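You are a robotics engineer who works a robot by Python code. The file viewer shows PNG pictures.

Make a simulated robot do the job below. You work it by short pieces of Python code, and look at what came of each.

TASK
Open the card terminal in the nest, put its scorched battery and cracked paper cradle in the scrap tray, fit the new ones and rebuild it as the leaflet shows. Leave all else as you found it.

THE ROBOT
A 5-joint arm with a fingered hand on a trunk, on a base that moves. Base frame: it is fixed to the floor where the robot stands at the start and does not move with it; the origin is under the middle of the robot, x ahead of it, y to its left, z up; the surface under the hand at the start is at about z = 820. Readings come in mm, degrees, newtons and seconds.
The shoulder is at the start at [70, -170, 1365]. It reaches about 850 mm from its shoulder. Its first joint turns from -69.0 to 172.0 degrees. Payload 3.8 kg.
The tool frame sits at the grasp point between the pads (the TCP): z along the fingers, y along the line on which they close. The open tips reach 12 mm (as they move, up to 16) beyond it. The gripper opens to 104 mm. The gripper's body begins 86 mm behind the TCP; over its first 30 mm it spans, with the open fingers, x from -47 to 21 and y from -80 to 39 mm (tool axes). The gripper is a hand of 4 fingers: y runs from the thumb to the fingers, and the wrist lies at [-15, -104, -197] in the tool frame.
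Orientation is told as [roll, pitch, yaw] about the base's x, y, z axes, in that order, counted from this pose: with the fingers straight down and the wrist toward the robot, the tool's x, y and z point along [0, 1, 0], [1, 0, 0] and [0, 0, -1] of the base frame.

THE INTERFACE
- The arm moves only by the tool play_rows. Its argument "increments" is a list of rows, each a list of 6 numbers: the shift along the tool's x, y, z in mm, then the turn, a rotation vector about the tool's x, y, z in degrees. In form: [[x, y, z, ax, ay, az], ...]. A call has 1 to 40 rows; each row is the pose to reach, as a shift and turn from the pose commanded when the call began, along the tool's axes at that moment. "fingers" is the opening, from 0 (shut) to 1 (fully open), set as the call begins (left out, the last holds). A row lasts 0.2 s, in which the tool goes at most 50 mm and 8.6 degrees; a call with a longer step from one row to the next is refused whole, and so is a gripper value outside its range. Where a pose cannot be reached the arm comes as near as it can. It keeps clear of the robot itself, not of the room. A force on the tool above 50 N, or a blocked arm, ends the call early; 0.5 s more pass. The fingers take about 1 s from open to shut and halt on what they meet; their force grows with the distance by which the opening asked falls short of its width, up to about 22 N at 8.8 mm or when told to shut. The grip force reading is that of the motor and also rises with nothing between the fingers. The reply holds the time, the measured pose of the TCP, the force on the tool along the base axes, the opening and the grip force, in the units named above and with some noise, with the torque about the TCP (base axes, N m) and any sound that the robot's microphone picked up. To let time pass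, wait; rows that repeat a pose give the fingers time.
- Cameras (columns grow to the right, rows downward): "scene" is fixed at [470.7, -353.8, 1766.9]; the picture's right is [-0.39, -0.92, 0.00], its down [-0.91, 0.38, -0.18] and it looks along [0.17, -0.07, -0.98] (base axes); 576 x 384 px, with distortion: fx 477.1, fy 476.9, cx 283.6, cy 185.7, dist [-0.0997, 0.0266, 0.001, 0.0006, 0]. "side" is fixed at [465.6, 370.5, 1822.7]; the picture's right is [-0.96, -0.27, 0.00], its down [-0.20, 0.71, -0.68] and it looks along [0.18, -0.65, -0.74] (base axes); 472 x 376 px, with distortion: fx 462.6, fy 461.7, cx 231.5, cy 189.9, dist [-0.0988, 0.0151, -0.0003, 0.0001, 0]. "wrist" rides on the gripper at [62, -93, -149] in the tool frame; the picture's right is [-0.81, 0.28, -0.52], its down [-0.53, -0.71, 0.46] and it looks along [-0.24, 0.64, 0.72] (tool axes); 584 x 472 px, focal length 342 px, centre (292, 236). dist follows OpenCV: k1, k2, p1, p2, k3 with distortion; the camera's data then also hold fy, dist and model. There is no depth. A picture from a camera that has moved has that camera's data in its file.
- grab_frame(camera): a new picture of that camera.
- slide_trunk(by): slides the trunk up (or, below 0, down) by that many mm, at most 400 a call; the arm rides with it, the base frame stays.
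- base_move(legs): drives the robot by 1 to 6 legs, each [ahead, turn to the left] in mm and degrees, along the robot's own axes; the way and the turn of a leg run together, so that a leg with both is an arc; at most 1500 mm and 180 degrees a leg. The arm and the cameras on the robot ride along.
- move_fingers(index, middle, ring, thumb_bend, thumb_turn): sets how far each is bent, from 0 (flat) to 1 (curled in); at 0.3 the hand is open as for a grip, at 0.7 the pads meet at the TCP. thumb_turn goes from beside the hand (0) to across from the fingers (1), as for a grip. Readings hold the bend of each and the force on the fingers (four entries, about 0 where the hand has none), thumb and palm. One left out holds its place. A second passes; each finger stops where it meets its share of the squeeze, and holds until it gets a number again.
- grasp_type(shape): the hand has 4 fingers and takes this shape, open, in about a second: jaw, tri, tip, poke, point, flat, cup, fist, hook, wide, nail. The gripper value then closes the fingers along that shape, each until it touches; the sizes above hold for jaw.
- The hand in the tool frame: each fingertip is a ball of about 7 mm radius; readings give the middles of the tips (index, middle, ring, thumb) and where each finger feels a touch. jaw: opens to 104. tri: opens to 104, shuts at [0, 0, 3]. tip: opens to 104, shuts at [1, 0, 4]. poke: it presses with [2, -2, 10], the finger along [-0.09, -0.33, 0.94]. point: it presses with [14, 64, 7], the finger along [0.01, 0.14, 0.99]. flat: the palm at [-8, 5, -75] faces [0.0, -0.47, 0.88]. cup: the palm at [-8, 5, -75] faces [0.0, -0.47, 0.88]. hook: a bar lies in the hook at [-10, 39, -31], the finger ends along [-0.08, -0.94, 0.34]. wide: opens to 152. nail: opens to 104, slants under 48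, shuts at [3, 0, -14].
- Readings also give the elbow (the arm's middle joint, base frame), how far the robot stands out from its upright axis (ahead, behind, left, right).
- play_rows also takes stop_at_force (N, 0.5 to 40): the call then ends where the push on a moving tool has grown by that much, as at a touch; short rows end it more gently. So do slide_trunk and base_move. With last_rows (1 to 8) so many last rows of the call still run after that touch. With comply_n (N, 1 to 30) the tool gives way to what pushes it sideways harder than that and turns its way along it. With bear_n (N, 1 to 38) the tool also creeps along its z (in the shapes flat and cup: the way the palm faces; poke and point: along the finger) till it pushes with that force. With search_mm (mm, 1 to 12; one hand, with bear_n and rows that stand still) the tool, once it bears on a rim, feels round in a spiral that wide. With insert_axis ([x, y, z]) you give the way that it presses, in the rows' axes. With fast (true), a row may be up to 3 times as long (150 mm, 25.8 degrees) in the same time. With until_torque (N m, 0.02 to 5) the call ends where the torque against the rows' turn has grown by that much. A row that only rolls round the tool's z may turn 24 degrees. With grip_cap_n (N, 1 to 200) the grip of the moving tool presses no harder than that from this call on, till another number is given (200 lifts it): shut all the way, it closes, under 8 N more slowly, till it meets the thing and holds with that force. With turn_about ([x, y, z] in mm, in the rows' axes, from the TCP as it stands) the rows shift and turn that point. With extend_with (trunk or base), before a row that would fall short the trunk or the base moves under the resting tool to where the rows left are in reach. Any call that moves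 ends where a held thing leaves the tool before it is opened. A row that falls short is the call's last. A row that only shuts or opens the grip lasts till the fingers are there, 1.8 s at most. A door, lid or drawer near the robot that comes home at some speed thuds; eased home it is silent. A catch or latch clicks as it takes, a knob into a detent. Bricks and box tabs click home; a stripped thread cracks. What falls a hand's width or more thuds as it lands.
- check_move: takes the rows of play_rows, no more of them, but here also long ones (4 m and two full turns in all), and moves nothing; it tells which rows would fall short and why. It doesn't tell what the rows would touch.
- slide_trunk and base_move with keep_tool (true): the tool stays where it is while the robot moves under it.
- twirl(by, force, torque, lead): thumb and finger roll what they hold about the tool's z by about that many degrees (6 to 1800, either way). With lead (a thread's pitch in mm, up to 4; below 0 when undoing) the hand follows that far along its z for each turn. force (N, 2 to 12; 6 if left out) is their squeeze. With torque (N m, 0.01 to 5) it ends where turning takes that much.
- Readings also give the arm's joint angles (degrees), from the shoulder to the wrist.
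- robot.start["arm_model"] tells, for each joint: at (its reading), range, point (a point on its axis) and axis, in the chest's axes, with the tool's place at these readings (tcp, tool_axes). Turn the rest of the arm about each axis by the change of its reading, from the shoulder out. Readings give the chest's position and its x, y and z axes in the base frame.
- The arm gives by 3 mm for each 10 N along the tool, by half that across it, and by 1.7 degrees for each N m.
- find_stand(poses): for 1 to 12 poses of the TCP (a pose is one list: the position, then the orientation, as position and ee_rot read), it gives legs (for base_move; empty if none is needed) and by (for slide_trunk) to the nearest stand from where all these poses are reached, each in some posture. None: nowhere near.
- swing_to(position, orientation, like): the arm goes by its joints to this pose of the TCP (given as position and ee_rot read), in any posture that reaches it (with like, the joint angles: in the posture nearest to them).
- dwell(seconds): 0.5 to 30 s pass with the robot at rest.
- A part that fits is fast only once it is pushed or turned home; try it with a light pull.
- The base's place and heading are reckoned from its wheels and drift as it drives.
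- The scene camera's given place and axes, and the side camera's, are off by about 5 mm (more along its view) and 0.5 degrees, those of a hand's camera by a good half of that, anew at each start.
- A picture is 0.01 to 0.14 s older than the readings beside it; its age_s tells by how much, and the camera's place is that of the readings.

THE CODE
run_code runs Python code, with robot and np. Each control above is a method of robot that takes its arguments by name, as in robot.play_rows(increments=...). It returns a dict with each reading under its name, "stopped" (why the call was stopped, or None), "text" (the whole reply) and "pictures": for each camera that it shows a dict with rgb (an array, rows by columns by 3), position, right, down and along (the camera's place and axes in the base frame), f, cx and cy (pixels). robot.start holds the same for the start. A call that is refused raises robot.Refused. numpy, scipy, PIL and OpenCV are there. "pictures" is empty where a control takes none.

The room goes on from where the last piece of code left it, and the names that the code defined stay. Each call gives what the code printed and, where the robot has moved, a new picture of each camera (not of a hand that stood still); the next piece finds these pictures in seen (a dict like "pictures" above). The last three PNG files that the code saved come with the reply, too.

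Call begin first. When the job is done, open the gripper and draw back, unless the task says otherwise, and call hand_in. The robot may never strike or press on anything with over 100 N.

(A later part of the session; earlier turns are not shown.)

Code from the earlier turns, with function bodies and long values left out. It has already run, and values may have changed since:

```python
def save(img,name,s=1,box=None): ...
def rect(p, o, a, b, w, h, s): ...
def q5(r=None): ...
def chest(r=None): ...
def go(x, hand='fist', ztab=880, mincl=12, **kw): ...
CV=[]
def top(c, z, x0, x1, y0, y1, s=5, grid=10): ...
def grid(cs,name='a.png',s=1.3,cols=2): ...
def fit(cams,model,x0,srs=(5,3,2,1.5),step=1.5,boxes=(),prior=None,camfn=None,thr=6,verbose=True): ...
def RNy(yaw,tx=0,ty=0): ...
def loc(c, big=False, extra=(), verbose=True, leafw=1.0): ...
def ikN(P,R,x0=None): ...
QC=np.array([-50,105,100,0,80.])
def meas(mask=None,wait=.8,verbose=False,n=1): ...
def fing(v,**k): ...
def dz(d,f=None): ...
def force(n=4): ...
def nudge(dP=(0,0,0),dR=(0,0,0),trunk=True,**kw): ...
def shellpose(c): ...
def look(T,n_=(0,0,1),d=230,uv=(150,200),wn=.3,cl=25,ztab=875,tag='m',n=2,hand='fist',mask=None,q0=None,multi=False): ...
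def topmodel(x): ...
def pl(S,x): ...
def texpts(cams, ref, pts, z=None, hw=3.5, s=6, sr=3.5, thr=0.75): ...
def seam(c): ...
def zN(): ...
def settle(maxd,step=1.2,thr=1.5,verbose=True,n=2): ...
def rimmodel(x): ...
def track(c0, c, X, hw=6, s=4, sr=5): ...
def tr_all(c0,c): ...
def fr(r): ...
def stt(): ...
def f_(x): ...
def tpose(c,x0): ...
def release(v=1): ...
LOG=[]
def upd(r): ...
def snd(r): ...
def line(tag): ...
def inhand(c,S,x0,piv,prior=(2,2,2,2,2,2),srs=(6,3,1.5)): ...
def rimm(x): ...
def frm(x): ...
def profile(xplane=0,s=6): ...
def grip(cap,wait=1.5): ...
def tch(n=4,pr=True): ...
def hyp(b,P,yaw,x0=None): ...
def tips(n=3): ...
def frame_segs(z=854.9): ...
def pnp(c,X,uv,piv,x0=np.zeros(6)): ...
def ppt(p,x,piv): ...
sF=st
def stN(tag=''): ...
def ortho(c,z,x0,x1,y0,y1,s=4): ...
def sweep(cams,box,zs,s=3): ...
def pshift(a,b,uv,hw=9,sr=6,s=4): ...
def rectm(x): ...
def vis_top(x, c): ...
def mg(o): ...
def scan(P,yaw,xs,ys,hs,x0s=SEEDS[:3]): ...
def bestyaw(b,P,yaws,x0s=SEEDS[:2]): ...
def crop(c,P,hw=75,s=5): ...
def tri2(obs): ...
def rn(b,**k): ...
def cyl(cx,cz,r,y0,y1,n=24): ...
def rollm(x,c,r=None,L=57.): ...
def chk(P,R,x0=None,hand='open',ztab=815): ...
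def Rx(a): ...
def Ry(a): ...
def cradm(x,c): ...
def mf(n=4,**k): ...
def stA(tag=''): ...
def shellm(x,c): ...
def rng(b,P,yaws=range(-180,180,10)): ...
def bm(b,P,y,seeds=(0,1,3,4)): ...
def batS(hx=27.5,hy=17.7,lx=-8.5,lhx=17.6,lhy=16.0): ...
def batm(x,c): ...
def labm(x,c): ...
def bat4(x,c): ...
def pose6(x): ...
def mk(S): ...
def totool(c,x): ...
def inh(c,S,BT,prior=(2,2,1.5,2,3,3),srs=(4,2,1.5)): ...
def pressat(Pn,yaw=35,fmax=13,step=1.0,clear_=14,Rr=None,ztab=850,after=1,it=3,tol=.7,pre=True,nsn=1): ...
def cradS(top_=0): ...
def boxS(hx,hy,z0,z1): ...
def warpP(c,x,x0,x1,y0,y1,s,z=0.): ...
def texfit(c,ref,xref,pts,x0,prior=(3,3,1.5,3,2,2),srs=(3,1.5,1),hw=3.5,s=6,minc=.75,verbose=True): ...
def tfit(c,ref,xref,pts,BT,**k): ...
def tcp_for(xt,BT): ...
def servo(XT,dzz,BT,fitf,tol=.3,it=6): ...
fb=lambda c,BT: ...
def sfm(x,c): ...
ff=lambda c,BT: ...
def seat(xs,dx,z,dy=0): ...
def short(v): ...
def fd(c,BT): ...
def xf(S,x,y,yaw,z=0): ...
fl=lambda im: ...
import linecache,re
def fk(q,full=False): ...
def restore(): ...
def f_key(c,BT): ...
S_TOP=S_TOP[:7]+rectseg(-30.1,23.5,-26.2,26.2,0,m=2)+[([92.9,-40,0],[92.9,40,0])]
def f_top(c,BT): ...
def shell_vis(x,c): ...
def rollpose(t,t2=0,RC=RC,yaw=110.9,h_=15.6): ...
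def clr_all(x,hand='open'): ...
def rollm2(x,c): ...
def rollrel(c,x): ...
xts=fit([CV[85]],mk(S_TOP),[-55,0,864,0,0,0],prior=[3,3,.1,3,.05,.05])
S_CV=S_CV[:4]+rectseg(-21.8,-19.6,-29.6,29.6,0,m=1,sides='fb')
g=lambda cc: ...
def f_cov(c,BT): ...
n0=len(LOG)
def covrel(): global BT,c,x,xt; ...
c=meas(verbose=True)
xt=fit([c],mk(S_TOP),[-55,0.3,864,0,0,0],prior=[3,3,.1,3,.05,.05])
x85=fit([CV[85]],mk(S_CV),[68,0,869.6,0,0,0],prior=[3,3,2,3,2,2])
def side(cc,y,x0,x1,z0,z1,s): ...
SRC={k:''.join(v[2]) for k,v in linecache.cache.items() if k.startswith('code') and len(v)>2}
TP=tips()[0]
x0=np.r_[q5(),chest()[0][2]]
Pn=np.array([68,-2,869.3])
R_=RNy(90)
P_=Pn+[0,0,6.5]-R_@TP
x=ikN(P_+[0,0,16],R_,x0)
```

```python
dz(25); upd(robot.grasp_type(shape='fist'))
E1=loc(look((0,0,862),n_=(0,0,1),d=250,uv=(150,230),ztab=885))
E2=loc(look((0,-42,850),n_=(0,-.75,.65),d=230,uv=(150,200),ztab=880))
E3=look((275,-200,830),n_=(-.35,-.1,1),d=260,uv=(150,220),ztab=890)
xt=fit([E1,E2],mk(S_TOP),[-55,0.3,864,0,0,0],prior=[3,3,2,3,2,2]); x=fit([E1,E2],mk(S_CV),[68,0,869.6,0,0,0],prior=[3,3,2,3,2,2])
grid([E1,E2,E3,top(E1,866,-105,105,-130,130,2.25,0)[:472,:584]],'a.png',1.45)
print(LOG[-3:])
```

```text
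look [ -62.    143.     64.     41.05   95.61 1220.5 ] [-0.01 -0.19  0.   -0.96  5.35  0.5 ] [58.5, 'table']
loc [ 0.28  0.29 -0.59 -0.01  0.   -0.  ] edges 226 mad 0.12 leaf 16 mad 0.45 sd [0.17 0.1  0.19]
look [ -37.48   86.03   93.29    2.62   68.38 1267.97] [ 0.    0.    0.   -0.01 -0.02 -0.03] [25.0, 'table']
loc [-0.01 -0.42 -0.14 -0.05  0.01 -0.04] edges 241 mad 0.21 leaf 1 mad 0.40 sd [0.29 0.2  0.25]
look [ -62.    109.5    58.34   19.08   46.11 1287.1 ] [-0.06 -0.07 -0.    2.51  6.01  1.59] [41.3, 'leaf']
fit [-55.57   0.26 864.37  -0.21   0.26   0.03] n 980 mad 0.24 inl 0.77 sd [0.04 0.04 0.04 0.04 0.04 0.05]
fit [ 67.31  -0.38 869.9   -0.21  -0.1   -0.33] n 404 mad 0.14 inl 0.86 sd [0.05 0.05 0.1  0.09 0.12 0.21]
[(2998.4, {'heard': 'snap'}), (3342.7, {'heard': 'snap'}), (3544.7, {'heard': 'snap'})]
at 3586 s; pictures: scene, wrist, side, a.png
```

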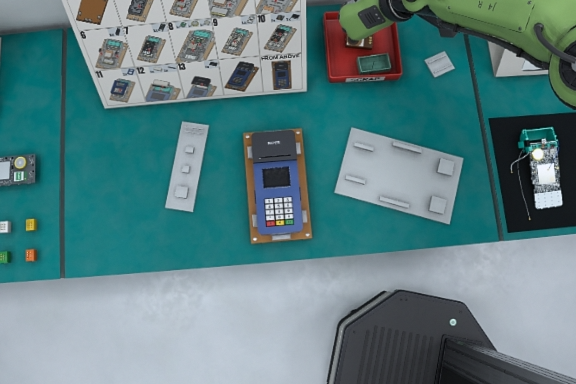

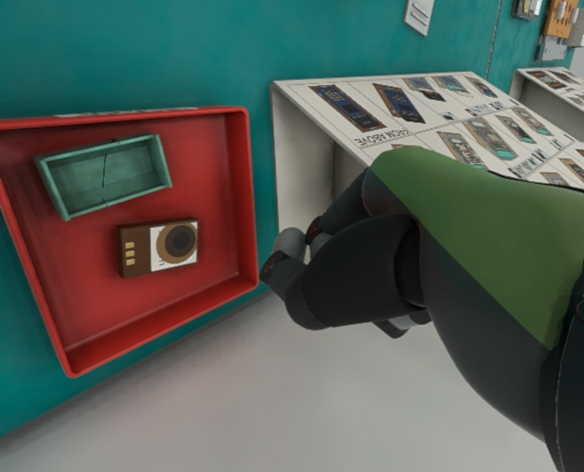

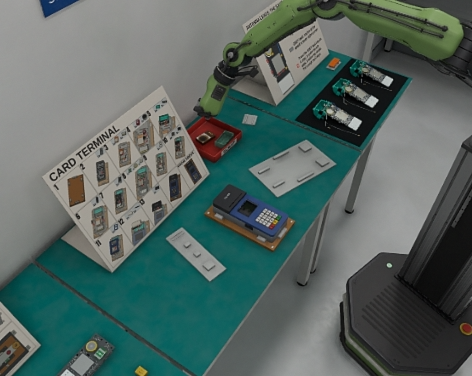

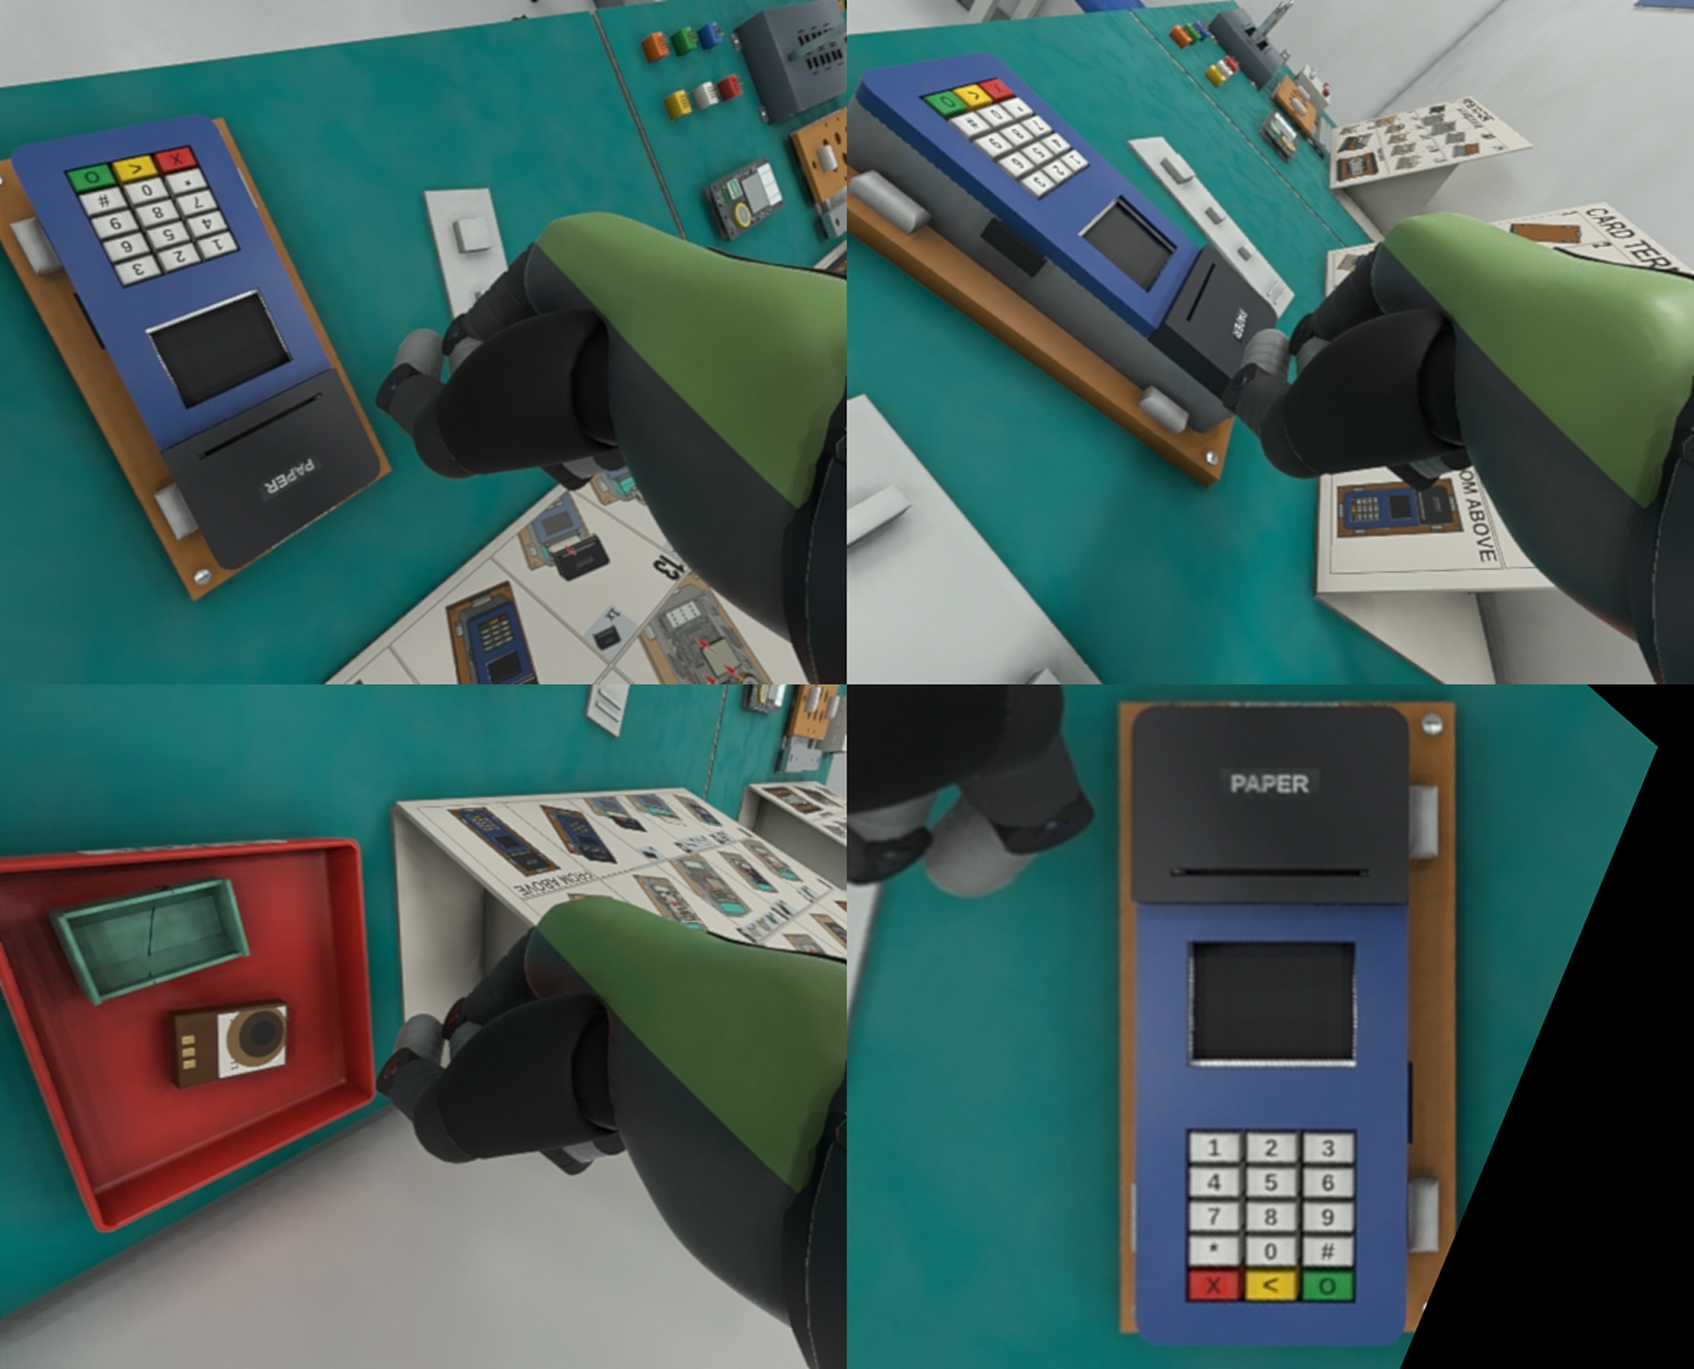

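```python
dz(60); r=go(np.r_[QC,1440]); print(r['stopped'])
upd(robot.grasp_type(shape='jaw')); fing(1,grip_cap_n=200); r=upd(robot.dwell(seconds=2)); print(r['width'],r['finger forces'],zN())
a=robot.grab_frame(camera='scene')['pictures']['scene']['rgb']; b=robot.grab_frame(camera='side')['pictures']['side']['rgb']
s0=robot.start['pictures']
grid([s0['scene']['rgb'],a],'a.png',1.5); grid([s0['side']['rgb'],b],'b.png',1.8); print(LOG[-2:])
```

```text
None
100.6 [0.0, 0.1, 0.0, 0.0, 0.0, 0.1] 1056.287463327552
[(3342.7, {'heard': 'snap'}), (3544.7, {'heard': 'snap'})]
at 3596 s; pictures: scene, wrist, side, a.png, b.png
```

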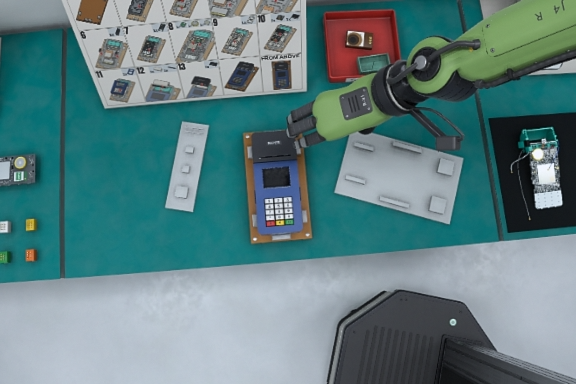

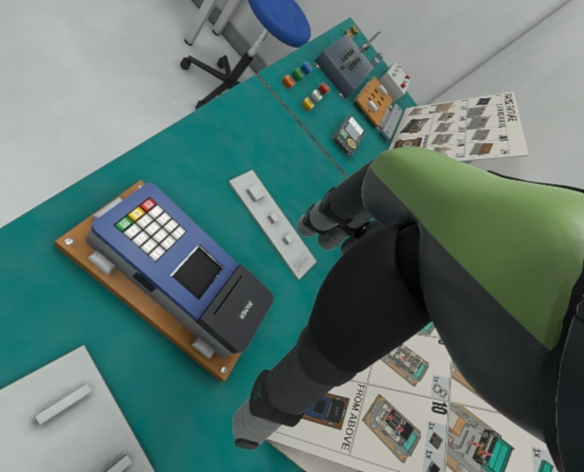

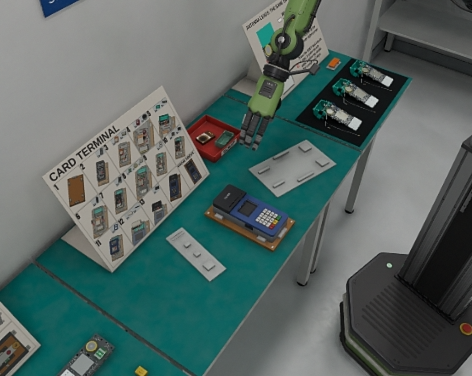

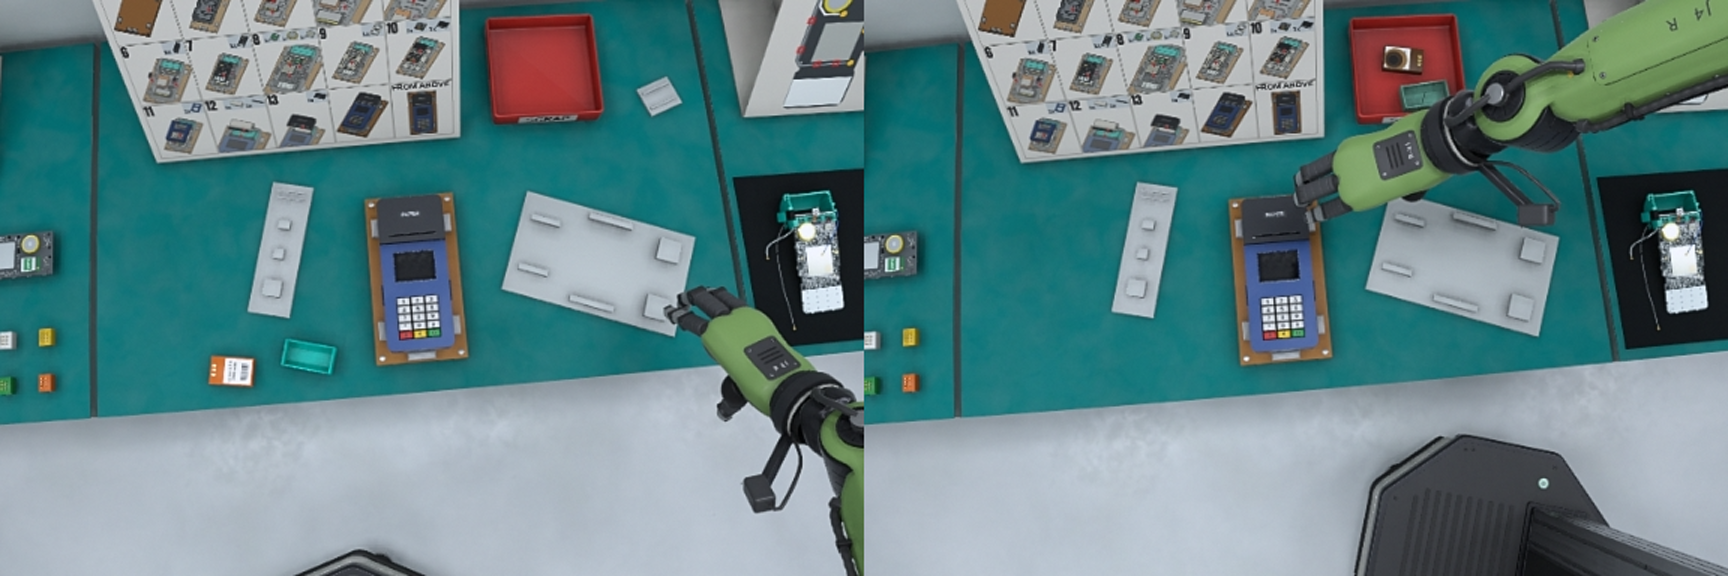

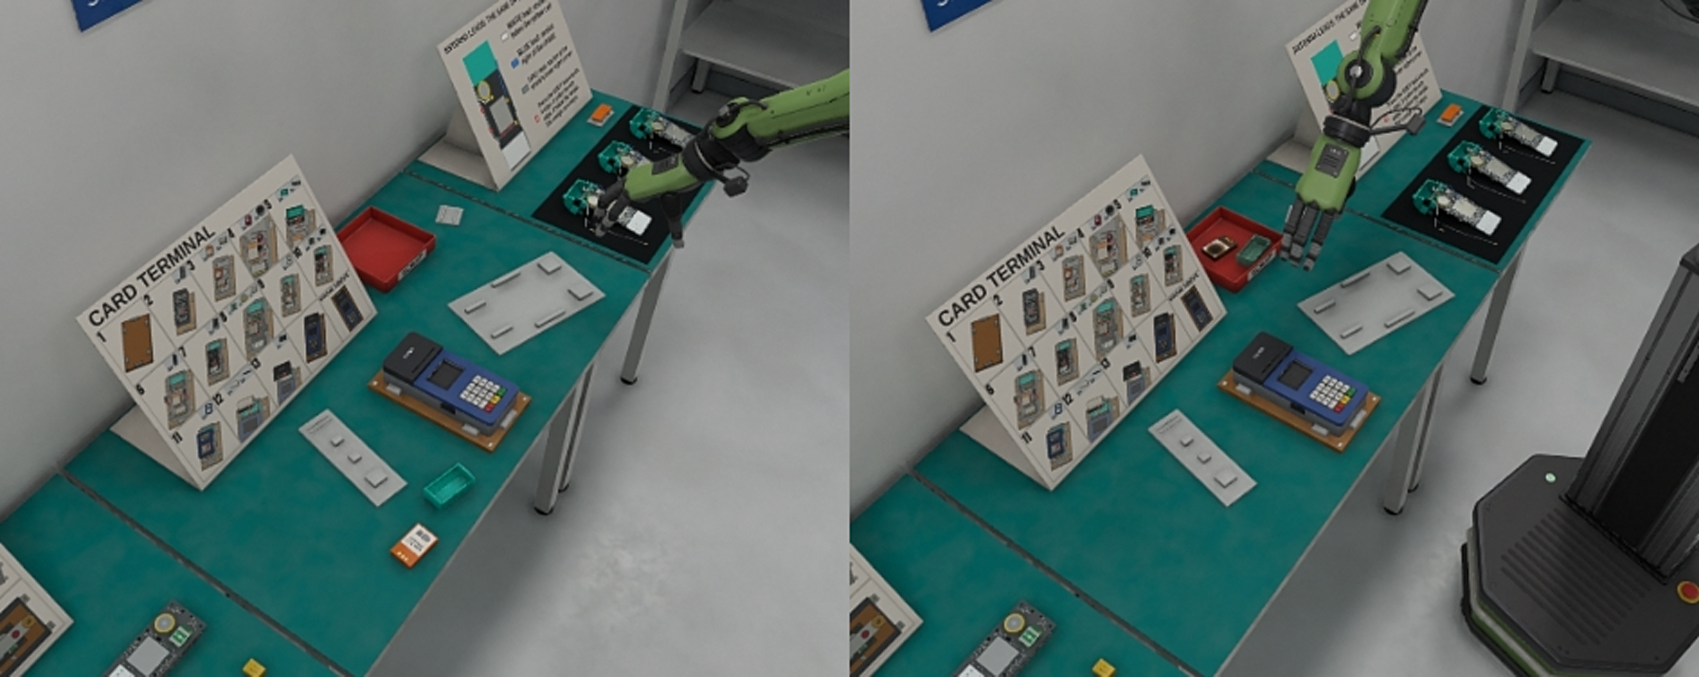

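Request:
hand_in()

```text
Handed in.
```

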